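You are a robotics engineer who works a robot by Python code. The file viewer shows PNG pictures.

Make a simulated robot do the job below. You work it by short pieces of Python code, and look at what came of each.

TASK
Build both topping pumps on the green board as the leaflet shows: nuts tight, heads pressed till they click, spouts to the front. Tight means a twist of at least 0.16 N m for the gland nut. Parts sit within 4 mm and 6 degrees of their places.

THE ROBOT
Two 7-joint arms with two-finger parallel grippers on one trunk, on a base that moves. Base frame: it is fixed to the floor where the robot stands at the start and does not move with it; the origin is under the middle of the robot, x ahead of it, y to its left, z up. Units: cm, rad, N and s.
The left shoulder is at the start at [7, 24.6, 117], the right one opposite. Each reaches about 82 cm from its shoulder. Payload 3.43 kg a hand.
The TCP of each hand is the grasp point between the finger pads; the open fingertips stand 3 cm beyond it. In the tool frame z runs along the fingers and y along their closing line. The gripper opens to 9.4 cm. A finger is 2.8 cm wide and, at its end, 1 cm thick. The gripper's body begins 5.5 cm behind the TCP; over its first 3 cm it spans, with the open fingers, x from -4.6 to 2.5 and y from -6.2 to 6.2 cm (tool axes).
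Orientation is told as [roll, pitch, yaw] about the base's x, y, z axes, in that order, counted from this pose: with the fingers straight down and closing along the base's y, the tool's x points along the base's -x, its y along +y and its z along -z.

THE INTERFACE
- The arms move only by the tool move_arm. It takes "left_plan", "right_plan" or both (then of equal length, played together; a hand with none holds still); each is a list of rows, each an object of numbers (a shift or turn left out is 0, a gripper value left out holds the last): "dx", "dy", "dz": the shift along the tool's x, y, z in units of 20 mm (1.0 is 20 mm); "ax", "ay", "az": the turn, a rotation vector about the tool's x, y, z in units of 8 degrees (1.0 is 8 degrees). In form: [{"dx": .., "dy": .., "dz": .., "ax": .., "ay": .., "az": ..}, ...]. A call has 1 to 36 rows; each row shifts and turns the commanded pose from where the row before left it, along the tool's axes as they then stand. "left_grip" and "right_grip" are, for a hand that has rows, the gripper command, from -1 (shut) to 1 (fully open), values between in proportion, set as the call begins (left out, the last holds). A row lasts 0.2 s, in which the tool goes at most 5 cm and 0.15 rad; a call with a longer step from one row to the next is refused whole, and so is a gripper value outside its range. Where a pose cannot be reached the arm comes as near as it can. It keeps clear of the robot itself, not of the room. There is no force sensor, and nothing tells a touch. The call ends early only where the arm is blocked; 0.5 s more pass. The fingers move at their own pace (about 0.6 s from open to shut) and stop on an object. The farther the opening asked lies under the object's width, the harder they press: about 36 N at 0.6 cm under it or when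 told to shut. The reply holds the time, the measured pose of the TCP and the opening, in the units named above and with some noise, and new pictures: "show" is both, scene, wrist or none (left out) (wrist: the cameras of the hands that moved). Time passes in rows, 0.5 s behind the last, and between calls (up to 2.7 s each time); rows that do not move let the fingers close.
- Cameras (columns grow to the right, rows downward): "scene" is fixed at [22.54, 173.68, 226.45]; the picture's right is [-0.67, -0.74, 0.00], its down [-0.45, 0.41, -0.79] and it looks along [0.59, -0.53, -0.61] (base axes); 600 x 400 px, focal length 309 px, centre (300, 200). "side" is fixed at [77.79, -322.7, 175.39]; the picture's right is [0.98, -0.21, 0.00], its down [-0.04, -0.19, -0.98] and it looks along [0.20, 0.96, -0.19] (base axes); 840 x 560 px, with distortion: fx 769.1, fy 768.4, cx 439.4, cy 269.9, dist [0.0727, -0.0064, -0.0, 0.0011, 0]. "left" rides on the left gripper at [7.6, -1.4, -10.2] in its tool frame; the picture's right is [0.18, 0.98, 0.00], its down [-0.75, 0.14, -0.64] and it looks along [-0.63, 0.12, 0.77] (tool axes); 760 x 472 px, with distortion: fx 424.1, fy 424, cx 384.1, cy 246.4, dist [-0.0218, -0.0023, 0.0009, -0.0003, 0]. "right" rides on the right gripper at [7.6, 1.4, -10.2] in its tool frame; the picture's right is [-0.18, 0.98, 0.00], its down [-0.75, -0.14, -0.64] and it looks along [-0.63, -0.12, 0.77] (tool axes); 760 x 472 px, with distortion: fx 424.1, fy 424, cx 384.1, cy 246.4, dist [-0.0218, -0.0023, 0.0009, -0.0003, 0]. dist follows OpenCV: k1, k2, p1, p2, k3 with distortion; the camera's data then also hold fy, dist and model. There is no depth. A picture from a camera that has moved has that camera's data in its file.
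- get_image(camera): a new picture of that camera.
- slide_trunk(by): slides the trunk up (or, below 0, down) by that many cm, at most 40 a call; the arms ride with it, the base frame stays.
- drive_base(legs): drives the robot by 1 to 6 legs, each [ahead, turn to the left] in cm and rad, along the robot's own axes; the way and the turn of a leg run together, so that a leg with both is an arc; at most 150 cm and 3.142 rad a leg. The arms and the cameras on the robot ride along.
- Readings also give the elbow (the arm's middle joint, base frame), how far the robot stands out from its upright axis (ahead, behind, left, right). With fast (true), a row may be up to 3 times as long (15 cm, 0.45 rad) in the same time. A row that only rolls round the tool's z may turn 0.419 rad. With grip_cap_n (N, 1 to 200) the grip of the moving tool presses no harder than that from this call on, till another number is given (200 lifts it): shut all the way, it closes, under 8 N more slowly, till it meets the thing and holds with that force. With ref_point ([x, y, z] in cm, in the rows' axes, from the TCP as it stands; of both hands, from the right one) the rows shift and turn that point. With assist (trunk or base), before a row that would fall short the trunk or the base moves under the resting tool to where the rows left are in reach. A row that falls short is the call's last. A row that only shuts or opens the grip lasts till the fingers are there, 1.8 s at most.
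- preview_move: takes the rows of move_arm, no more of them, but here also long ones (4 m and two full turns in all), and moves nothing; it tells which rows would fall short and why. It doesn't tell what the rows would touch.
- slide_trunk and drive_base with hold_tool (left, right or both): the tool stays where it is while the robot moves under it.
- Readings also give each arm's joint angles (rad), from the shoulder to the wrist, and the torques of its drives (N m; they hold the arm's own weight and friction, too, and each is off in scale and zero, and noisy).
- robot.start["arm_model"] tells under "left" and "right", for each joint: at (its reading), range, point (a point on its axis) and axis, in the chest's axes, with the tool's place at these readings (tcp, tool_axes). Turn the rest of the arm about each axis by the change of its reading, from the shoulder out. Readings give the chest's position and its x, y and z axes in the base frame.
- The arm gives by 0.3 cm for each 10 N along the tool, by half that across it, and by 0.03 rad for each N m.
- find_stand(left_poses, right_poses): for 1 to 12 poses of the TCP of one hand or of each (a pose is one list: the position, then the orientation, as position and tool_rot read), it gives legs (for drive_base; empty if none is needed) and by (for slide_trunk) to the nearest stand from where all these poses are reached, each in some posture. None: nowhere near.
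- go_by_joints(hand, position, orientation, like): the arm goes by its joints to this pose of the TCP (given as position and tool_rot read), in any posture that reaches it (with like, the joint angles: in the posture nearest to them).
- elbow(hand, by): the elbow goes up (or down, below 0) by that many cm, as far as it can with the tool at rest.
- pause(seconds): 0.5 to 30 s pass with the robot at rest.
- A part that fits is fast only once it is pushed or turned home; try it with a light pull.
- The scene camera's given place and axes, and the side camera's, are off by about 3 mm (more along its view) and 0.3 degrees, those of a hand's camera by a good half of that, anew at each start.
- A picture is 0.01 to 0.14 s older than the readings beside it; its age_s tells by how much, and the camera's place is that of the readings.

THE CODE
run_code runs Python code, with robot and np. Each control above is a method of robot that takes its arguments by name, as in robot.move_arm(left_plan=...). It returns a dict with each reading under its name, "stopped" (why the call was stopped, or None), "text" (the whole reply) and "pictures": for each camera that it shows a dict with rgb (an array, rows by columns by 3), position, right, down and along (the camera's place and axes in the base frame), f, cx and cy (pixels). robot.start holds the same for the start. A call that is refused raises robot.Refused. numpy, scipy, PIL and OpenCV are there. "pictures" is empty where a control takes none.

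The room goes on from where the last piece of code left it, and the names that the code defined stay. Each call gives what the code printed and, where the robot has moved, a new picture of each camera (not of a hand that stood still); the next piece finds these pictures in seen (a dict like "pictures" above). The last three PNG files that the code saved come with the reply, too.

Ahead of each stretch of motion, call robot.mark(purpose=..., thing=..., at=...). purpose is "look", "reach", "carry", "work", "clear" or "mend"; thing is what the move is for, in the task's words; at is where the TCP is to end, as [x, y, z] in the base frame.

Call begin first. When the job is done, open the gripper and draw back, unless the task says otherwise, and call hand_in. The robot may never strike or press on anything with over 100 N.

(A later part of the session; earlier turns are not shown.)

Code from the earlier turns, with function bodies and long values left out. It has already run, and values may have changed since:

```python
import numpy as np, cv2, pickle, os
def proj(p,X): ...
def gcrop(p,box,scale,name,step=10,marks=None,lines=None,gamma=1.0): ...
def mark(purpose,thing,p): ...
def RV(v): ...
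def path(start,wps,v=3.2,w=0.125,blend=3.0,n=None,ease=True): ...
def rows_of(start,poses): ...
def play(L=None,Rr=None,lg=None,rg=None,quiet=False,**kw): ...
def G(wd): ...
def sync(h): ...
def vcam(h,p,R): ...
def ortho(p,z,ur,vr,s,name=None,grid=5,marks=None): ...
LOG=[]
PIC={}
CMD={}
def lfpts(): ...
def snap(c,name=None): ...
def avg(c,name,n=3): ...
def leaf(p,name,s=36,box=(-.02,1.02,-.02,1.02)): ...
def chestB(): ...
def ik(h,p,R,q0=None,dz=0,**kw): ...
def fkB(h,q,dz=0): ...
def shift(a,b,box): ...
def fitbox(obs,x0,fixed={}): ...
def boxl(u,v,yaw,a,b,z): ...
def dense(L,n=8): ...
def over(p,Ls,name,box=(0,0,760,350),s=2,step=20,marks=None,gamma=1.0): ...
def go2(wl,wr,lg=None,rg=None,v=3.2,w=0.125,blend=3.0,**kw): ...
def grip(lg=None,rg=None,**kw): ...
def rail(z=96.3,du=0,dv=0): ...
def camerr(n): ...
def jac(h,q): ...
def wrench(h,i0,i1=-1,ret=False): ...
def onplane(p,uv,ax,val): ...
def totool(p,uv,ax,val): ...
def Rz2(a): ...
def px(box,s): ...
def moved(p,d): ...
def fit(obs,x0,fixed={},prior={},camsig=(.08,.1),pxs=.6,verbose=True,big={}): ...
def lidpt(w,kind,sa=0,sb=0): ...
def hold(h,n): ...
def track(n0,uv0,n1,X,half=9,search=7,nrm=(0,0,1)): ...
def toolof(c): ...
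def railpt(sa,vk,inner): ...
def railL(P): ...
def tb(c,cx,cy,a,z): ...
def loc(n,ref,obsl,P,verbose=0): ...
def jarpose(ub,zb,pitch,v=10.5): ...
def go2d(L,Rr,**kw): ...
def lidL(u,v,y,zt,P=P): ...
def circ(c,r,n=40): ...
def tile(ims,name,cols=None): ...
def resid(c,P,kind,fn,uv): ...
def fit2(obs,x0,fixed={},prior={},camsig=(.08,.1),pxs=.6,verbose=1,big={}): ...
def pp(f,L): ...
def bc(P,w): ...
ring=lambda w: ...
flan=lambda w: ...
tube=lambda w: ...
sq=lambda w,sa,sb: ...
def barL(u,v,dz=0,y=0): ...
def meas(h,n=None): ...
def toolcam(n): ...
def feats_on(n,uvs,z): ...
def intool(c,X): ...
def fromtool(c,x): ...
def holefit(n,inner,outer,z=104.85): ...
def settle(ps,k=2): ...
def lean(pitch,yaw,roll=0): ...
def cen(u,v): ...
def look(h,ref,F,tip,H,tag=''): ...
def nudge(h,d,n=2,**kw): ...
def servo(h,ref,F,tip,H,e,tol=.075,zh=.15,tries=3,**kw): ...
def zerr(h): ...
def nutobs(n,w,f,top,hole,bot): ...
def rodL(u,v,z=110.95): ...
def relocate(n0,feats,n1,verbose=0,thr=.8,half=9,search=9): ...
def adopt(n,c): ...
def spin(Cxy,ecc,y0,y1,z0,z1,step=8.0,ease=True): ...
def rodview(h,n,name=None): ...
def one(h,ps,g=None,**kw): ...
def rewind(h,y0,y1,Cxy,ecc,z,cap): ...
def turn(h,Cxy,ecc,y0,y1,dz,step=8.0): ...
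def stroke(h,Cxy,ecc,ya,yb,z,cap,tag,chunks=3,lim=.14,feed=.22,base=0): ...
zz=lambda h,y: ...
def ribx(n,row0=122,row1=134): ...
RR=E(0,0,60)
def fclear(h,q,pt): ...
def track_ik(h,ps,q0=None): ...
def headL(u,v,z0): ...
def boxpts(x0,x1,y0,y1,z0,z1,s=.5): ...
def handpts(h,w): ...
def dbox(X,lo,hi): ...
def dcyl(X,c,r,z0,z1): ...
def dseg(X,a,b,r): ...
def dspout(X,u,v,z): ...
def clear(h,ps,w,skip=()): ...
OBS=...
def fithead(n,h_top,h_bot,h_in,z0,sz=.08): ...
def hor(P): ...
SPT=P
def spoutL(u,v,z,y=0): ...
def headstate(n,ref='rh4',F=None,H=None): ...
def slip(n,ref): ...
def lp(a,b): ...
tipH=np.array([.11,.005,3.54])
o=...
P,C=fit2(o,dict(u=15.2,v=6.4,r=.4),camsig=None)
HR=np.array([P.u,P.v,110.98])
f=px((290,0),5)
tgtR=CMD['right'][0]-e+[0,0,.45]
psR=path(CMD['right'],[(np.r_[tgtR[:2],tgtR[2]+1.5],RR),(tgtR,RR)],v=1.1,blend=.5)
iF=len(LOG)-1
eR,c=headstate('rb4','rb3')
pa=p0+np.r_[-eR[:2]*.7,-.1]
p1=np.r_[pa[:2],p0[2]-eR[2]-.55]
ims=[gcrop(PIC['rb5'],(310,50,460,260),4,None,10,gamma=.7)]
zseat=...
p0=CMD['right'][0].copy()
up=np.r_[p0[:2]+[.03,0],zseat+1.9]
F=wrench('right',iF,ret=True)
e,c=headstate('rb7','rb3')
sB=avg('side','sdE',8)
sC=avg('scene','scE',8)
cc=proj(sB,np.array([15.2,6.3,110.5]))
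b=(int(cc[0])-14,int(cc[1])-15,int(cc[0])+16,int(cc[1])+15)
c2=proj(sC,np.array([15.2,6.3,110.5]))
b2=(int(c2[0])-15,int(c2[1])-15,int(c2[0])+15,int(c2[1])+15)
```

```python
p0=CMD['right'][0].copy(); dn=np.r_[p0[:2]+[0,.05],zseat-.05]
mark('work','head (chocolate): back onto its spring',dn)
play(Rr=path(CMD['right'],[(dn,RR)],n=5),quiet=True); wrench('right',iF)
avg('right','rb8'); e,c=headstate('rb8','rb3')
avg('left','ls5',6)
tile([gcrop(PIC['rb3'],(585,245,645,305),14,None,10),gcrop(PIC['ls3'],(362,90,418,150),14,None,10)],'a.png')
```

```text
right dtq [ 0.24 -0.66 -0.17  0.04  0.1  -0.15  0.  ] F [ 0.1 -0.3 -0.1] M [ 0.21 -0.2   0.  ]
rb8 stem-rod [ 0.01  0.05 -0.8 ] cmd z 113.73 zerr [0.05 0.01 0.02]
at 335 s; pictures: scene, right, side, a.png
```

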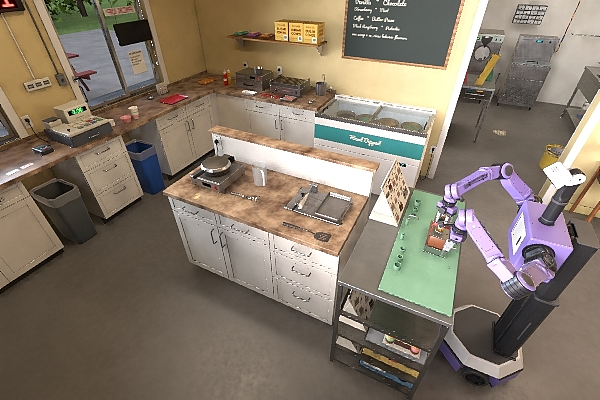

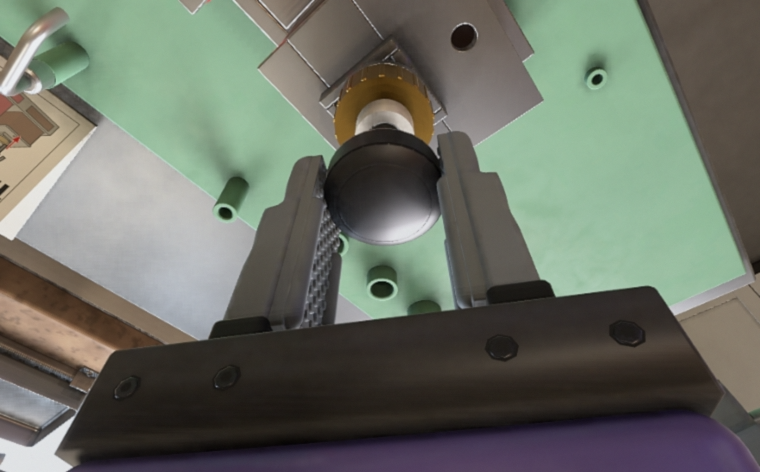

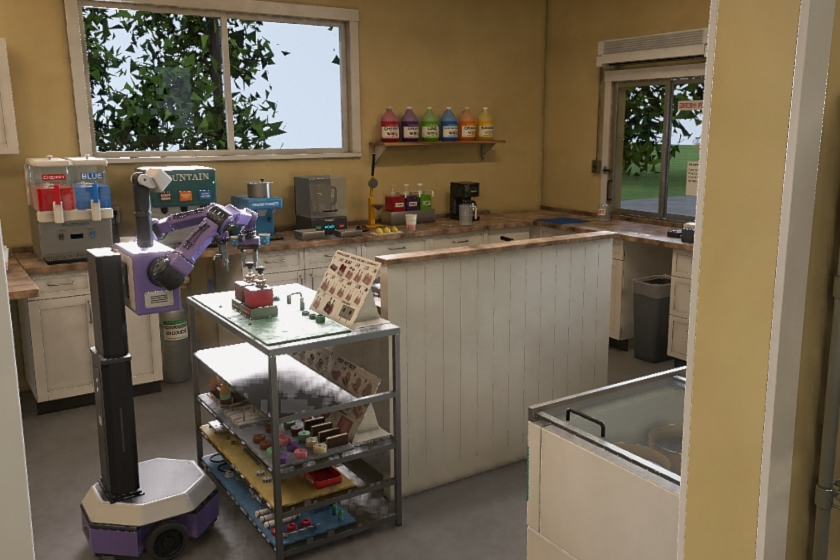

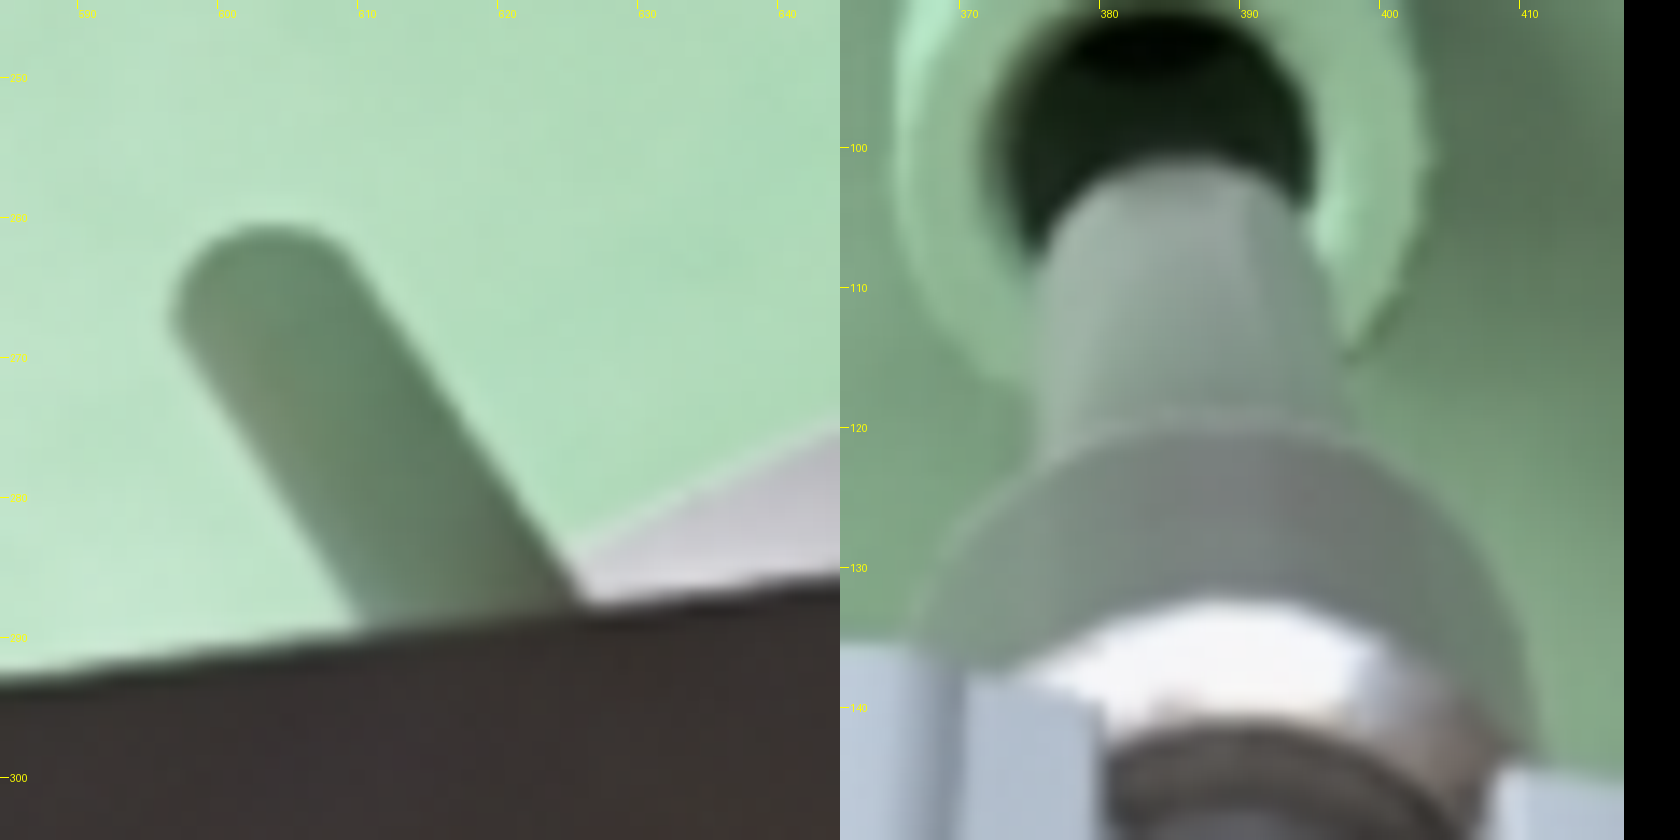

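```python
fa=px((585,245),14); fb0=px((362,90),14); fb=lambda x,y:fb0(x-840,y)
def ax(P): a=np.array([np.tan(np.radians(P.a)),np.tan(np.radians(P.b)),1]); return a/np.linalg.norm(a)
tp=lambda P:np.array([P.u,P.v,P.z])
t4,R4=toolof(PIC['ls4']); print(t4)
o=[('ls4','circ',lambda P:(tp(P),P.r,ax(P)),pp(fb,[(1180,158),(1110,175),(1055,225),(1255,178),(1305,225)])),
('ls4','cyl',lambda P:(tp(P),P.r,ax(P)),pp(fb,[(1028,330),(1030,420),(1337,320),(1350,410)])),
('ls4','circ',lambda P:(tp(P)+P.L*ax(P),.9,ax(P)),pp(fb,[(1220,422),(1060,455),(960,540),(915,625),(1370,455),(1470,545),(1525,650)])),
('ls4','circ',lambda P:(tp(P)+(P.L+1.42)*ax(P),.9,ax(P)),pp(fb,[(1240,598),(1100,620),(1380,640)])),
('rb3','circ',lambda P:(tp(P),P.r,ax(P)),pp(fa,[(170,315),(205,250),(270,224),(340,245)])),
('rb3','cyl',lambda P:(tp(P),P.r,ax(P)),pp(fa,[(215,395),(350,615),(400,320),(570,565)]))]
P,C=fit2(o,dict(u=11.7,v=27.4,z=106.4,r=.48,a=0,b=0,L=3.55),camsig=(.08,.1),verbose=2,prior=dict(L=(3.55,.25)))
tipS=intool(C['ls4'],tp(P)); axS=toolof(C['ls4'])[1].T@ax(P); print('tip',tipS,'axis',axS,'sleeve bottom',tipS+P.L*axS)
print('expected sleeve bottom from pick',intool(PIC['ls2'],(33.1,7.3,95.55)))
STEM=P
```

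```text
[ 10.404  27.378 114.922]
u=11.72(0.07) v=27.31(0.08) z=106.35(0.13) r=0.50(0.01) a=-2.86(0.67) b=-0.19(0.36) L=3.80(0.17)
max res px [0.1 0.1 0.7 0.5 0.5 0.3]
ls4 [ 0.08  0.    0.    0.   -0.01  0.  ]
rb3 [-0.08 -0.   -0.   -0.    0.02  0.04]
tip [0.036 0.093 8.664] axis [ 0.088  0.003 -0.996] sleeve bottom [0.371 0.103 4.879]
expected sleeve bottom from pick [0.224 0.097 4.946]
at 335 s; pictures: none, as the robot has not moved
```

```python
OBS['rodL']=lambda X:np.minimum(dcyl(X,(15.25,6.3),1.2,103,111.4),dcyl(X,(15.25,6.3),2.0,111.4,112.85))
tipS=np.array([.02,.095,8.63])
RI=lean(-5.3,-180.2)
holeL=np.array([10.62,6.2,103.85])
hovL=holeL+[0,.0,3.2]-RI@tipS; print(hovL)
RSr=lean(-8,180)
SR=np.array([33.25,-7.45])
gSr=np.r_[SR-[.45,0],97.45]-RSr@np.array([0,0,3.]); hovR=gSr+[0,0,5.5]
pR=CMD['right'][0]
psR=[CMD['right']]*2+path(CMD['right'],[(np.r_[pR[:2],118.0],RR),((25,-4,117),lean(-4,130)),(hovR+[-.6,0,3],lean(-8,172)),(hovR,RSr)],v=2.8,w=.14,blend=[1.2,5,2])
psL=path(CMD['left'],[(hovL,RI)],v=2.6)
psL=[CMD['left']]*(len(psR)-len(psL))+psL
print(len(psR),np.round([np.linalg.norm((a[0]-b[0])[:2]) for a,b in zip(psL,psR)]))
clear('left',psL,.8); clear('right',psR[4:],6.0)
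ins=holeL-[0,0,3.7]-RI@tipS; clear('left',[(ins,RI)],.8); clear('left',[(ins,RI)],2.5)
t=robot.preview_move(left_plan=rows_of(CMD['left'],psL),right_plan=rows_of(CMD['right'],psR))['text'][:800]; print(t)
t=robot.preview_move(right_plan=rows_of(CMD['right'],psR+path(psR[-1],[(gSr,RSr)],v=1.5)))['text'][:800]; print(t)
print([round(float(fclear('right',q,np.array([15.25,-6.4,112]))[0]),1) for q,e in track_ik('right',psR+path(psR[-1],[(gSr,RSr)],v=1.5))])
```

```text
[  9.803   6.295 115.641]
21 [21. 21. 21. 21. 22. 24. 25. 26. 28. 29. 30. 30. 30. 29. 28. 28. 28. 27. 27. 27. 26.]
left [((1.75, 19), ('fing', 'rodL'))]
right [((1.67, 3), ('fing', 'rodL'))]
left [((0.89, 0), ('fing', 'nutL')), ((1.77, 0), ('fing', 'lids')), ((2.17, 0), ('body', 'rodL')), ((2.3, 0), ('fing', 'rodL'))]
left [((1.05, 0), ('fing', 'nutL')), ((1.77, 0), ('fing', 'lids')), ((2.17, 0), ('body', 'rodL')), ((2.45, 0), ('fing', 'rodL'))]
every row is in reach
every row is in reach
[23.6, 23.6, 24.3, 25.9, 26.6, 26.1, 25.5, 25.1, 24.6, 24.3, 24.0, 23.8, 23.3, 22.7, 21.7, 20.6, 19.5, 18.6, 17.5, 16.3, 15.7, 15.4, 14.9, 14.1, 13.4, 12.8, 12.6]
at 335 s; pictures: scene, side
```

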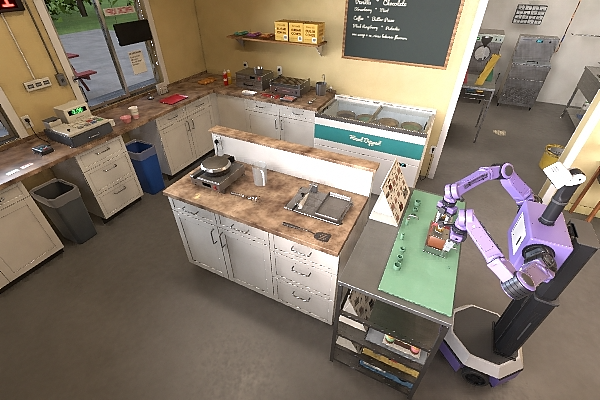

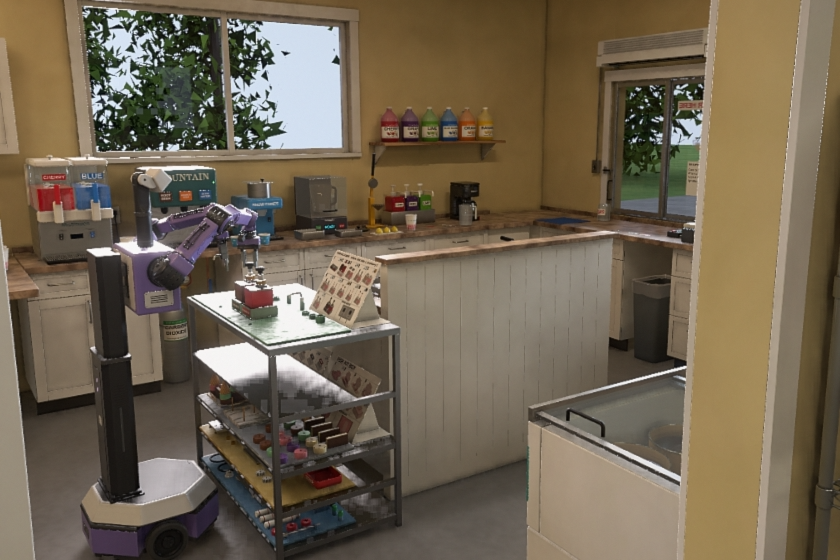

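```python
RI=lean(-5.3,-181); hovL=holeL+[0,.0,3.2]-RI@tipS
psL=path(CMD['left'],[(hovL,RI)],v=2.6); psL=[CMD['left']]*(len(psR)-len(psL))+psL
mark('carry','spout to the chocolate lid; right hand on to the other spout',hovL)
play(L=psL,Rr=psR,rg=G(5.8))
avg('left','li0',5); avg('right','rs0'); meas('left','li0'); meas('right','rs0')
tile([over(PIC['li0'],[circ(holeL,.55),circ(fromtool(PIC['li0'],tipS),.5)],None,box=(355,55,420,135),s=12,step=10),over(PIC['rs0'],spoutL(*SR,95.55),None,box=(330,55,460,270),s=4.4,step=10)],'a.png')
```

```text
left p [  9.83   6.18 115.63] rpy [ -0.2   5.3 179.6] w 0.82 err [ 0.03 -0.12 -0.01] [ 0.1 -0.   0.6] 
   q [2.112, 0.497, 1.48, 1.768, -0.51, -1.979, -1.25] tq [14.68, 0.34, 7.84, -3.69, -0.27, 0.05, -0.14]
right p [ 32.26  -7.6  105.7 ] rpy [ -0.2   7.8 179.9] w 5.81 err [-0.12 -0.15 -0.22] [ 0.2  0.2 -0.1] 
   q [1.806, 0.168, 1.339, 0.824, -0.798, -1.782, -1.939] tq [15.18, 0.88, 5.17, -2.78, -0.11, 0.14, -0.02]
left read [ 0.027 -0.117 -0.011] fk [-0.078 -0.169 -0.019] cam [-0.007 -0.225  0.007]
right read [-0.122 -0.147 -0.221] fk [-0.134 -0.148 -0.086] cam [-0.054 -0.126  0.003]
at 340 s; pictures: scene, right, left, side, a.png
```

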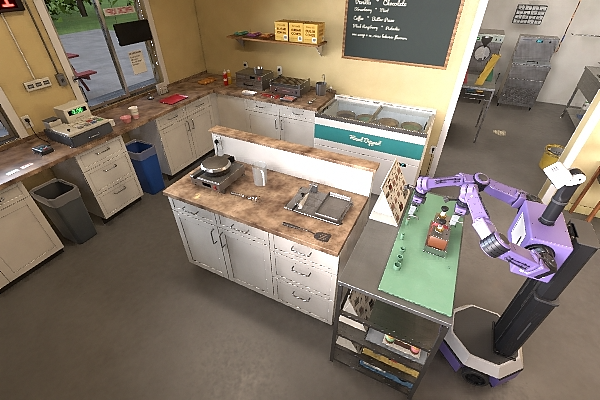

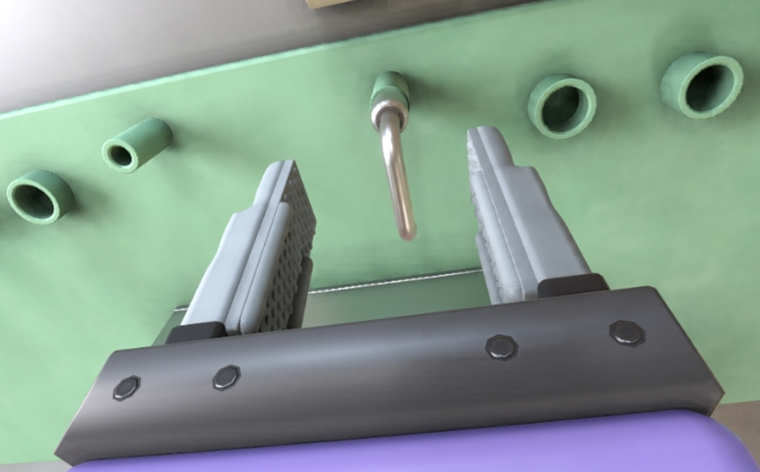

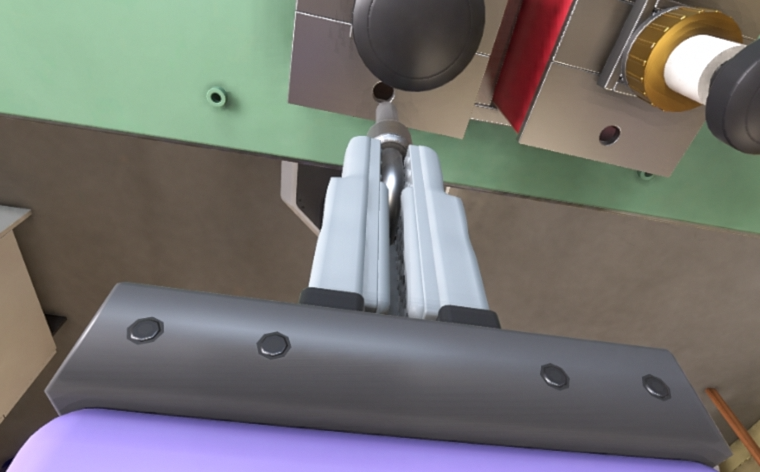

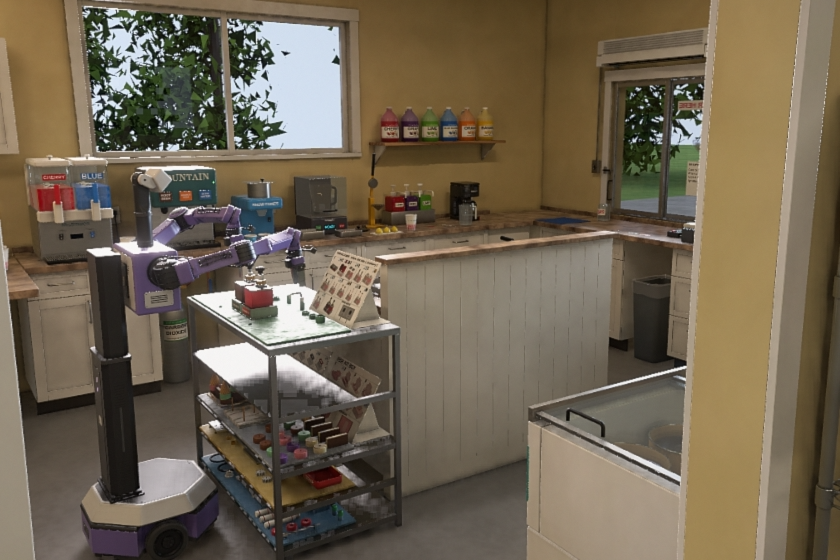

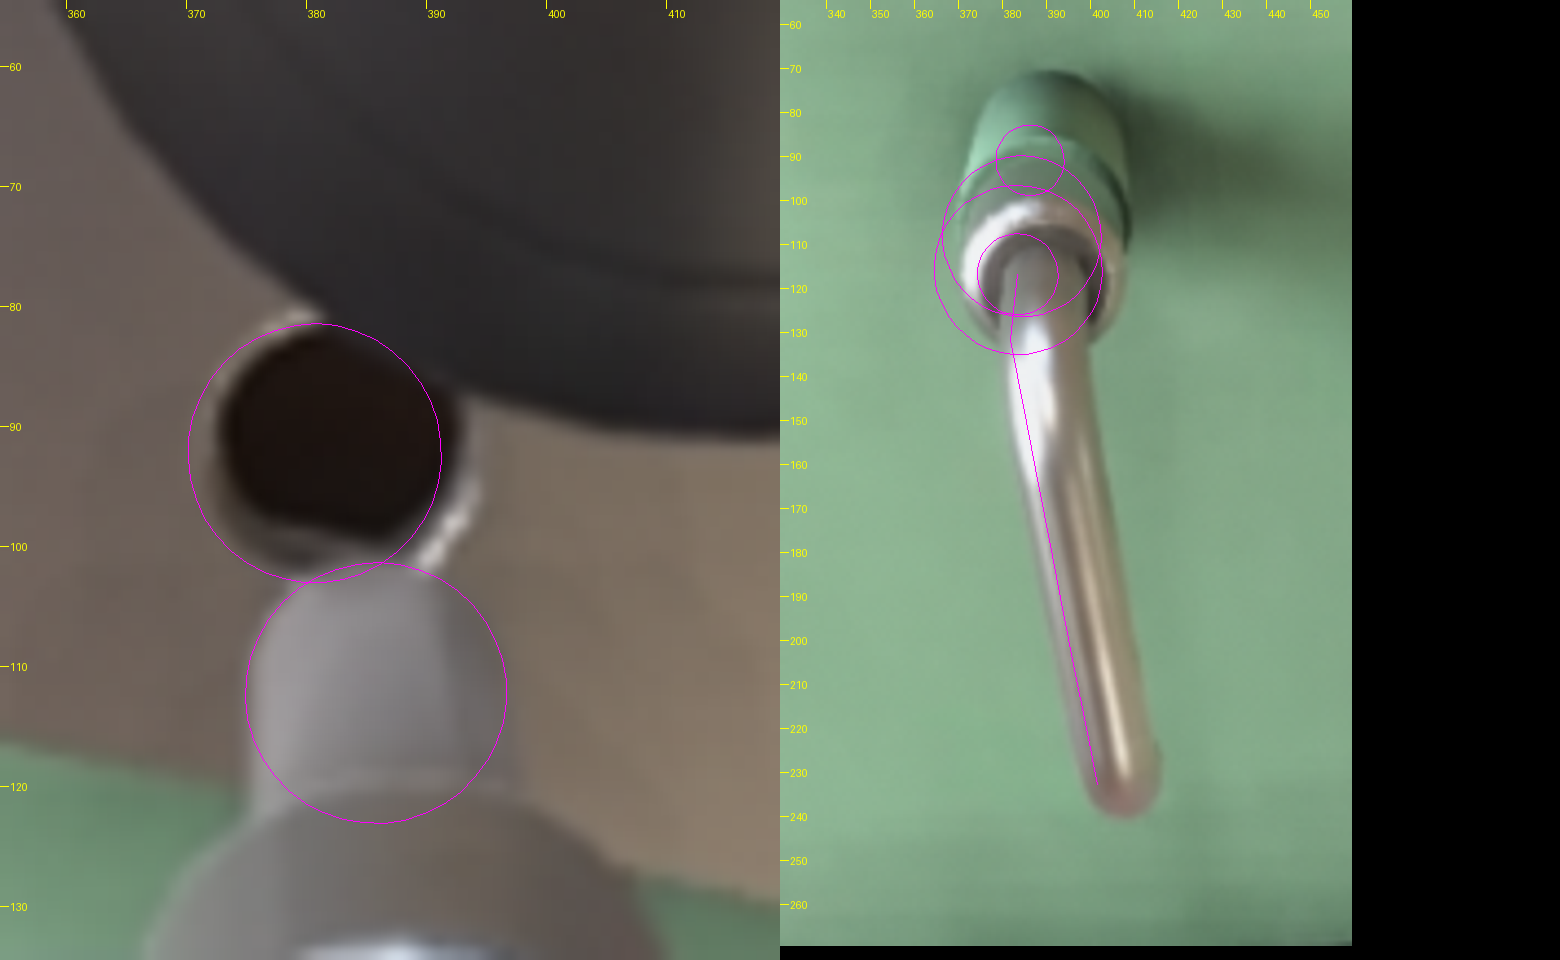

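```python
f=px((355,55),12)
P,C=fit2([('li0','circ',lambda P:((P.u,P.v,103.85),P.r),pp(f,[(193,450),(205,392),(240,342),(300,308),(484,490),(468,530),(437,570),(215,528)]))],dict(u=10.6,v=6.1,r=.6),camsig=None)
P2,C=fit2([('li0','circ',lambda P:((P.u,P.v,103.8),P.r),pp(f,[(217,430),(250,357),(300,326),(464,440),(443,510),(410,550)]))],dict(u=10.6,v=6.1,r=.6),camsig=None)
holeL=np.array([(P.u+P2.u)/2,(P.v+P2.v)/2,103.85])
e=fromtool(PIC['li0'],tipS)-holeL; print('tip-hole',e)
FL=feats_on('li0',[(289,101),(463,138),(296,12),(610,135),(667,175),(521,143),(553,61)],103.85)+feats_on('li0',[(216,96)],92)
f0=px((330,55),4.4); f=lambda x,y:f0(x-780,y)
o=[('rs0','circ',lambda P:((P.u,P.v,SPT.zs),SPT.rs),pp(f,[(960,280),(985,222),(1040,197),(1100,222),(1126,280),(1110,328),(978,330)])),
('rs0','circ',lambda P:((P.uh,P.vh,91.35),SPT.rh),pp(f,[(1052,69),(995,95),(1110,98)])),
('rs0','cyl',lambda P:(np.array([P.u,P.v,SPT.zr]),SPT.rt,Rz2(P.y)@[-1,0,0]),pp(f,[(1030,520),(1052,630),(1075,740),(1113,520),(1133,630),(1153,740)]))]
Q2,C=fit2(o,dict(u=33.3,v=-7.6,uh=33.3,vh=-7.6,y=0),camsig=None)
offR=.5*(toolof(PIC['rs0'])[0]-CMD['right'][0]+[-.1,-.14,-.1]); rel=np.array([Q2.u,Q2.v])-toolof(PIC['rs0'])[0][:2]
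gSr=np.r_[CMD['right'][0][:2]+rel-[.45,0],97.45+.08]-RSr@np.array([0,0,3.]); print(gSr)
tg=CMD['left'][0]-e+[0,0,.4]
psL=path(CMD['left'],[(tg+[0,0,1.2],RI),(tg,RI)],v=.8,blend=.4)
psR=path(CMD['right'],[(gSr+[0,0,2.5],RSr),(gSr,RSr)],v=1.3,blend=.5)
mark('carry','spout to the chocolate hole; right hand astride the other spout',tg)
play(L=psL,Rr=psR,rg=G(3.0)); iL=len(LOG)-1
avg('left','li1',4); avg('right','rs1')
c=relocate('li0',FL,'li1',verbose=1); eL=fromtool(c,tipS)-holeL; print('tip-hole',eL)
t,R=toolof(PIC['rs1']); s=t+R@np.array([0,0,3.])+[.45,0,0]; print(s)
tile([over(c,[circ(holeL,.6),circ(fromtool(c,tipS),.5)],None,box=(355,65,420,140),s=12,step=10),over(PIC['rs1'],spoutL(s[0],s[1],95.55),None,box=(310,90,470,300),s=4.3,step=10)],'a.png')
```

```text
u=10.64(0.02) v=6.09(0.01) r=0.64(0.01)
max res px [0.1]
u=10.66(0.03) v=6.10(0.02) r=0.54(0.01)
max res px [0.2]
tip-hole [-0.05  -0.107  3.206]
u=33.08(0.02) v=-7.69(0.01) uh=33.32(0.02) vh=-7.74(0.03) y=0.42(0.33)
max res px [0.6 0.1 0.6]
[ 32.27   -7.564 100.501]
left p [  9.85   6.49 112.5 ] rpy [ -0.1   5.3 179.6] w 0.82 err [-0.01  0.09 -0.34] [ 0.  -0.   0.6] 
   q [2.063, 0.518, 1.459, 1.817, -0.593, -1.916, -1.264] tq [14.85, 0.96, 7.84, -3.69, -0.38, -0.05, -0.04]
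right p [ 32.25  -7.56 100.5 ] rpy [ -0.2   7.8 179.8] w 3.0 err [-0.02  0.   -0.  ] [ 0.2  0.2 -0.2] 
   q [1.742, 0.187, 1.288, 0.874, -0.867, -1.653, -1.965] tq [15.32, 1.38, 5.35, -2.16, -0.13, 0.13, -0.01]
tracked 8 of 8 [0.1 0.1 0.1 0.1 0.1 0.3 0.3 0.1]
tip-hole [0.064 0.084 0.252]
[33.274 -7.556 97.699]
at 342 s; pictures: scene, right, left, side, a.png
```

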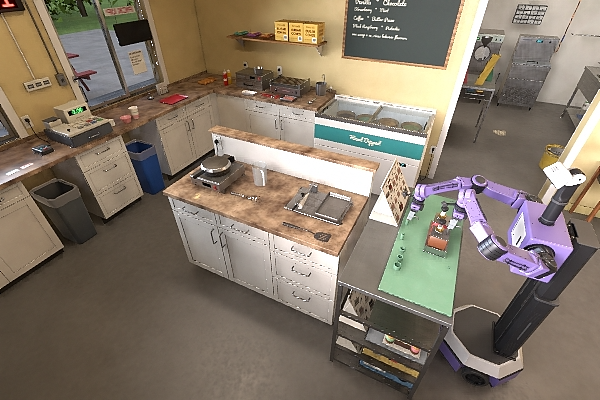

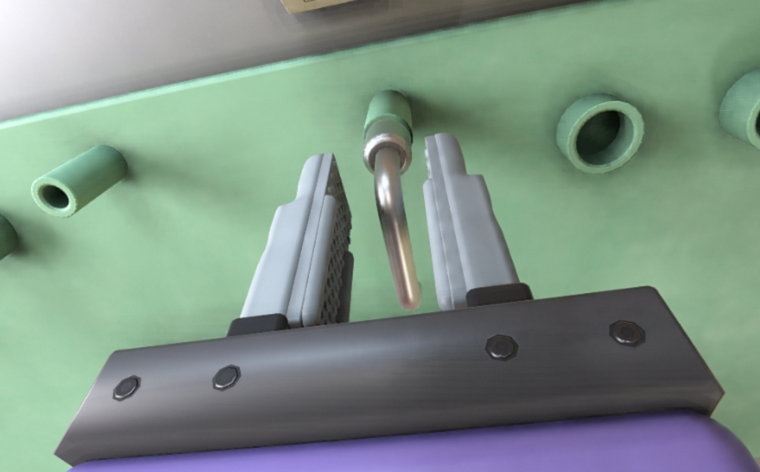

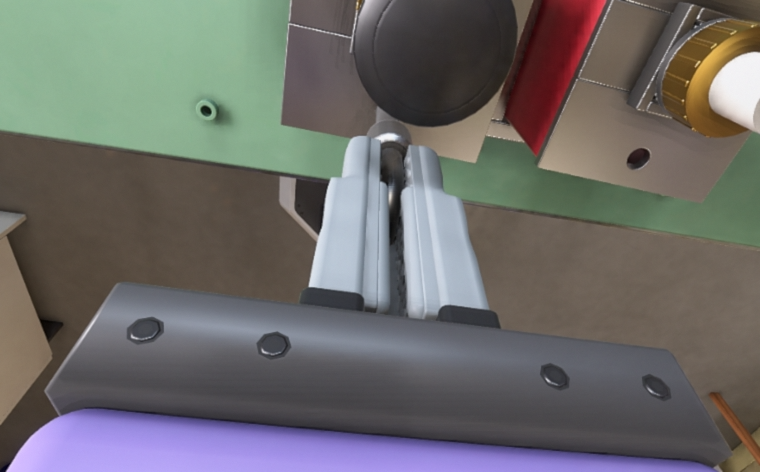

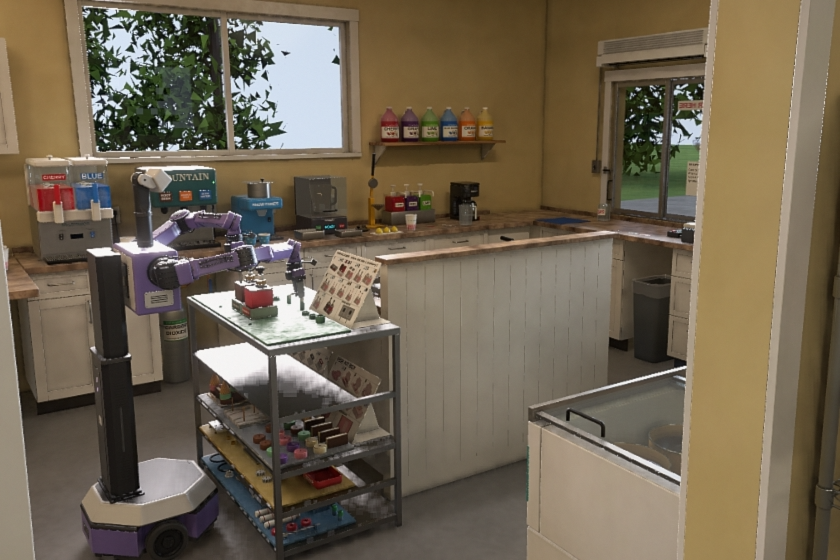

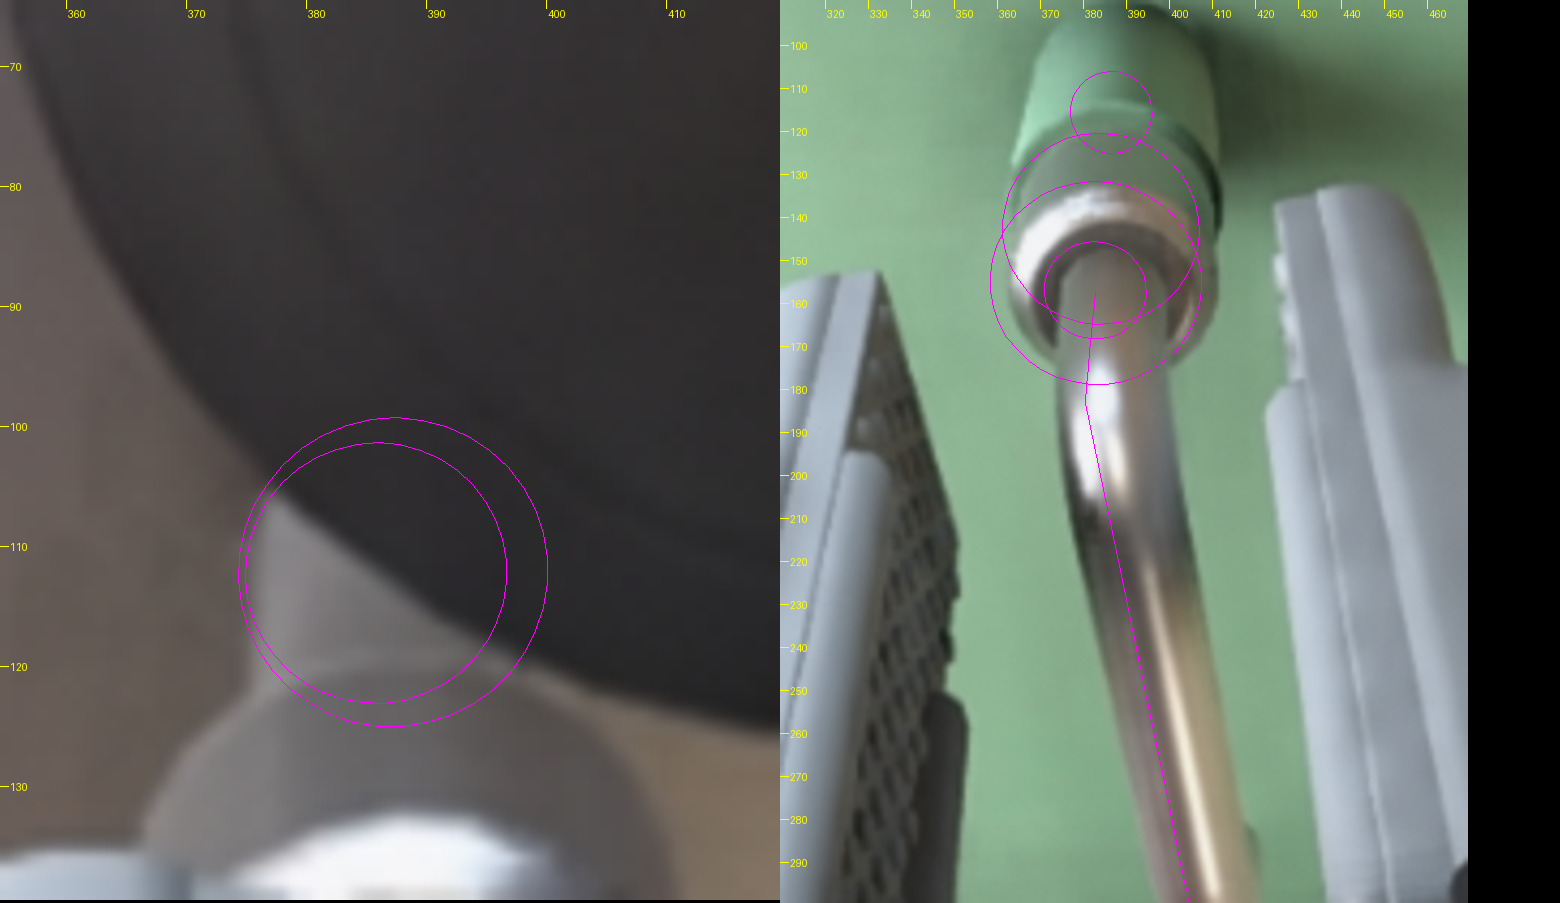

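```python
p0=CMD['left'][0].copy(); pa=p0+np.r_[-eL[:2]*.7,0]; p1=pa+[0,0,-eL[2]-.45]
psL=[(pa,RI),(pa+[0,0,-.1],RI)]+path((pa+[0,0,-.1],RI),[(p1,RI)],n=3,ease=False)
psR=[(CMD['right'][0]+RSr@np.array([0,.09,0]),RSr)]
mark('carry','spout into the chocolate lid; right hand grips the other spout',p1)
play(L=psL,Rr=psR,rg=-1)
avg('left','li2'); avg('right','rs2'); F=wrench('left',iL,ret=True)
c=relocate('li0',FL,'li2',verbose=1); eL=fromtool(c,tipS)-holeL; print('tip-hole',eL,zerr('left'))
tile([gcrop(PIC['li2'],(330,65,450,190),7,None,10),gcrop(PIC['rs2'],(320,70,450,200),6.7,None,10)],'a.png')
```

```text
left p [  9.79   6.31 112.22] rpy [ -0.2   5.4 179.6] w 0.82 err [-0.02 -0.03  0.09] [ 0.1 -0.1  0.6] 
   q [2.056, 0.515, 1.454, 1.827, -0.611, -1.902, -1.258] tq [15.57, 0.3, 8.2, -2.84, 0.12, 0.28, 0.01]
right p [ 32.18  -7.62 100.54] rpy [ -0.3   7.8 179.8] w 0.79 err [-0.09  0.04  0.04] [ 0.3  0.2 -0.1] 
   q [1.744, 0.192, 1.288, 0.881, -0.867, -1.649, -1.965] tq [15.23, 1.11, 5.14, -2.58, -0.04, -0.14, 0.03]
left dtq [ 0.72 -0.66  0.36  0.85  0.5   0.33  0.05] F [ 2.9  0.8 -0.5] M [ 0.05  0.08 -0.05]
tracked 8 of 8 [0.1 0.4 0.2 0.3 0.1 0.4 0.1 0.1]
tip-hole [-0.043 -0.035 -0.337] [-0.034 -0.061  0.011]
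at 344 s; pictures: scene, right, left, side, a.png
```

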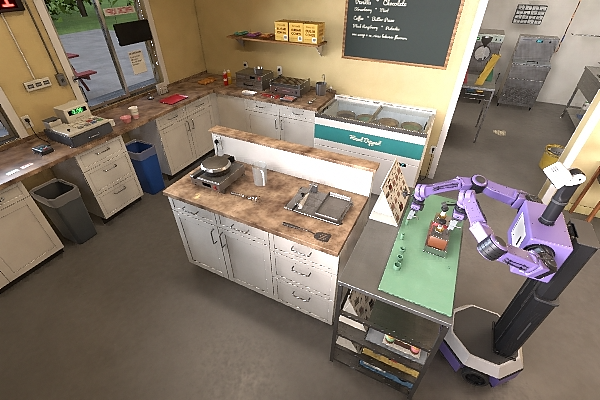

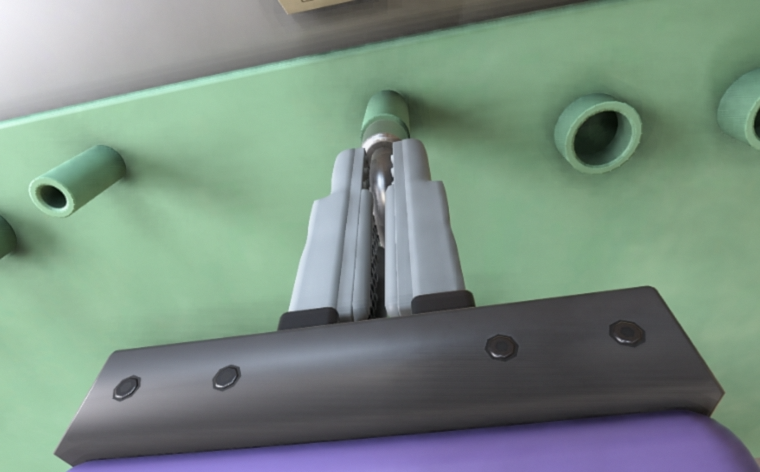

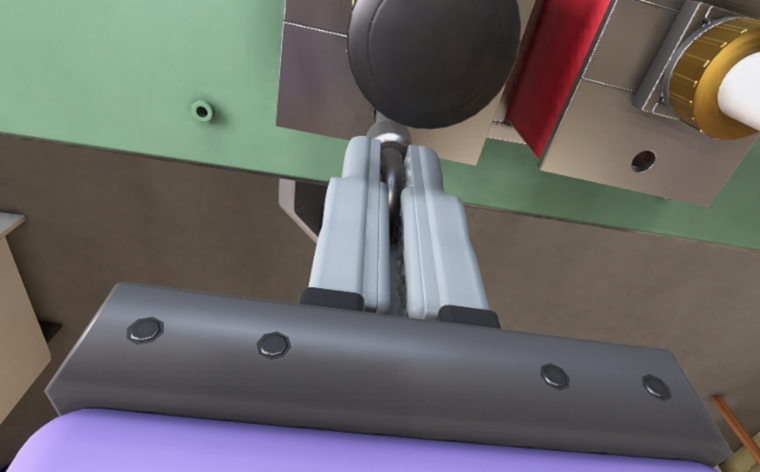

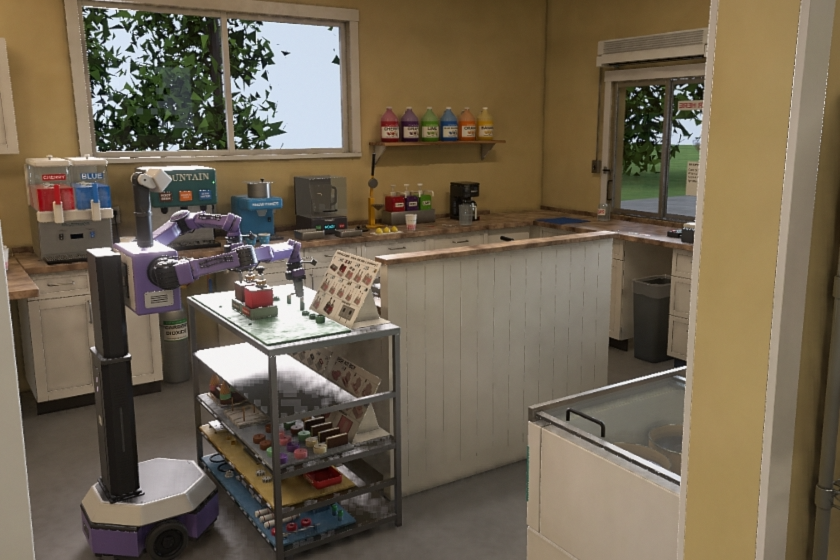

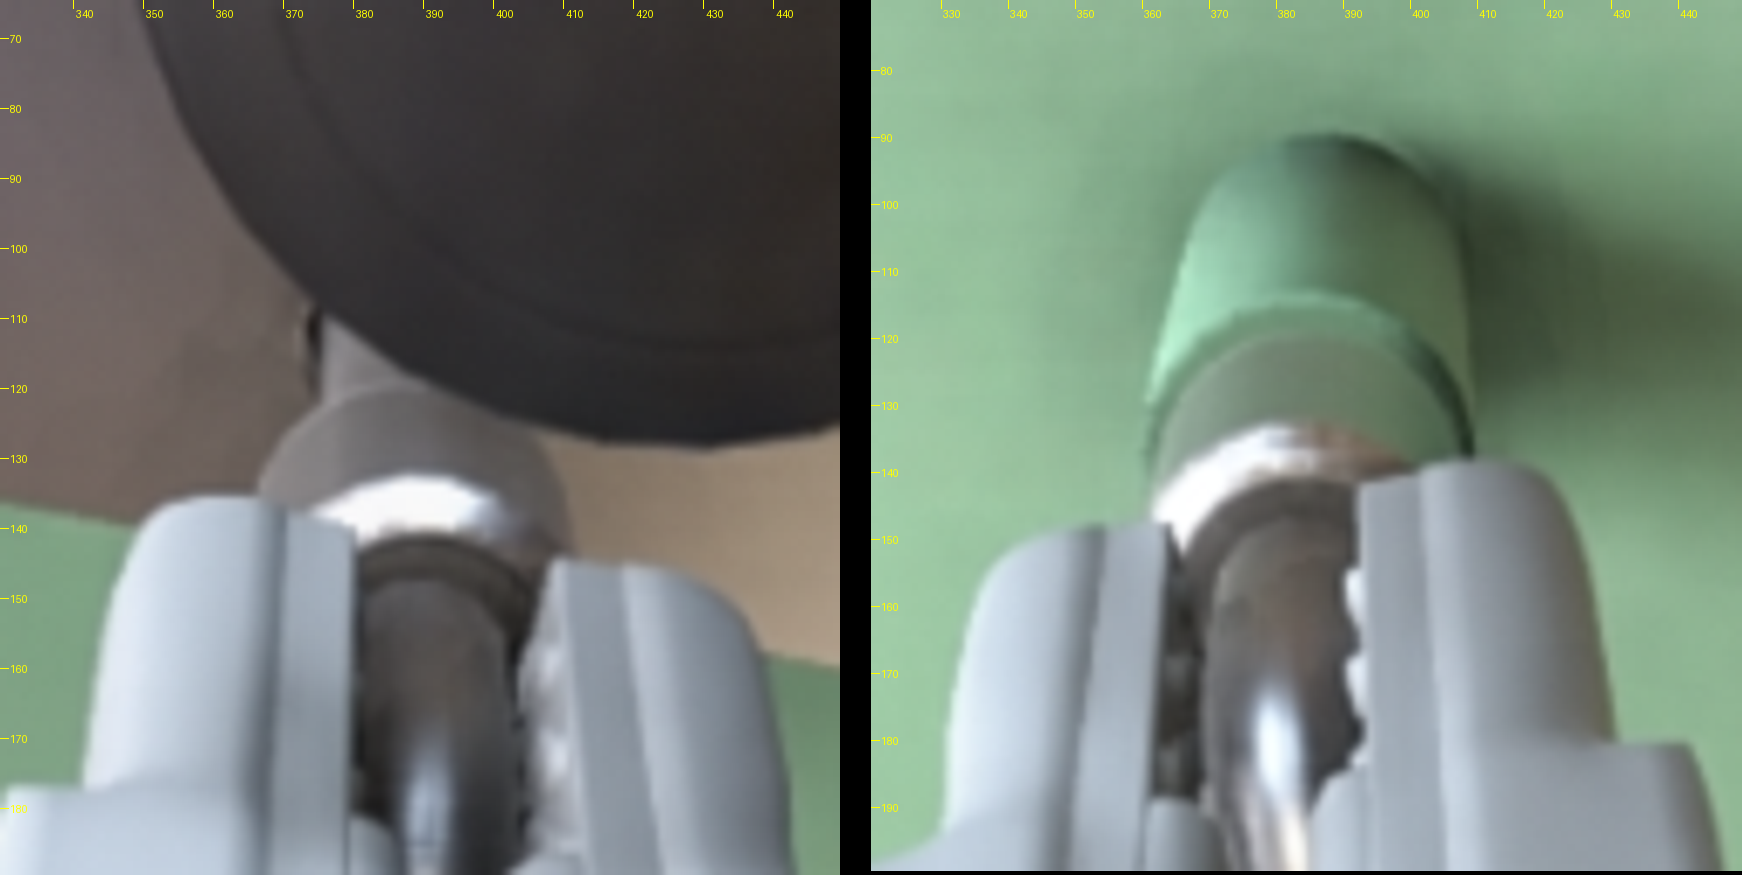

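```python
p0=CMD['left'][0].copy()
pR=CMD['right'][0].copy()
psR=path(CMD['right'],[(pR+[-.15,0,6.2],RSr)],v=1.3)
psL=path(CMD['left'],[(p0+[.02,.02,-.7],RI)],n=4)
mark('carry','spout into the chocolate lid; right hand draws the other spout',p0-[0,0,3.4])
play(L=psL,Rr=psR)
avg('left','li3'); avg('right','rs3',4); F=wrench('left',iL,ret=True)
c=relocate('li0',FL,'li3',verbose=1); eL=fromtool(c,tipS)-holeL; print('tip-hole',eL,zerr('left'))
tile([gcrop(PIC['li3'],(330,65,450,190),7,None,10),gcrop(PIC['rs3'],(355,90,411,150),14,None,10)],'a.png')
```

```text
left p [  9.75   6.21 111.22] rpy [ -0.2   5.3 179.6] w 0.82 err [-0.08 -0.15 -0.21] [ 0.1 -0.   0.6] 
   q [2.044, 0.517, 1.447, 1.834, -0.632, -1.887, -1.264] tq [15.67, -0.41, 8.65, -3.69, -0.24, 0.14, -0.04]
right p [ 32.    -7.73 106.61] rpy [ -0.2   7.8 179.9] w 0.78 err [-0.12 -0.08 -0.09] [ 0.2  0.2 -0.1] 
   q [1.826, 0.176, 1.33, 0.84, -0.777, -1.792, -1.93] tq [15.98, 1.01, 5.48, -2.79, 0.0, -0.02, -0.02]
left dtq [ 0.82 -1.37  0.81  0.    0.14  0.19  0.  ] F [ 0.2  3.4 -1.8] M [-0.44 -0.08 -0.04]
tracked 8 of 8 [0.1 0.4 0.3 0.3 0.2 0.6 0.2 0.1]
tip-hole [-0.024 -0.037 -1.127] [-0.03  -0.112 -0.157]
at 346 s; pictures: scene, right, left, side, a.png
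```

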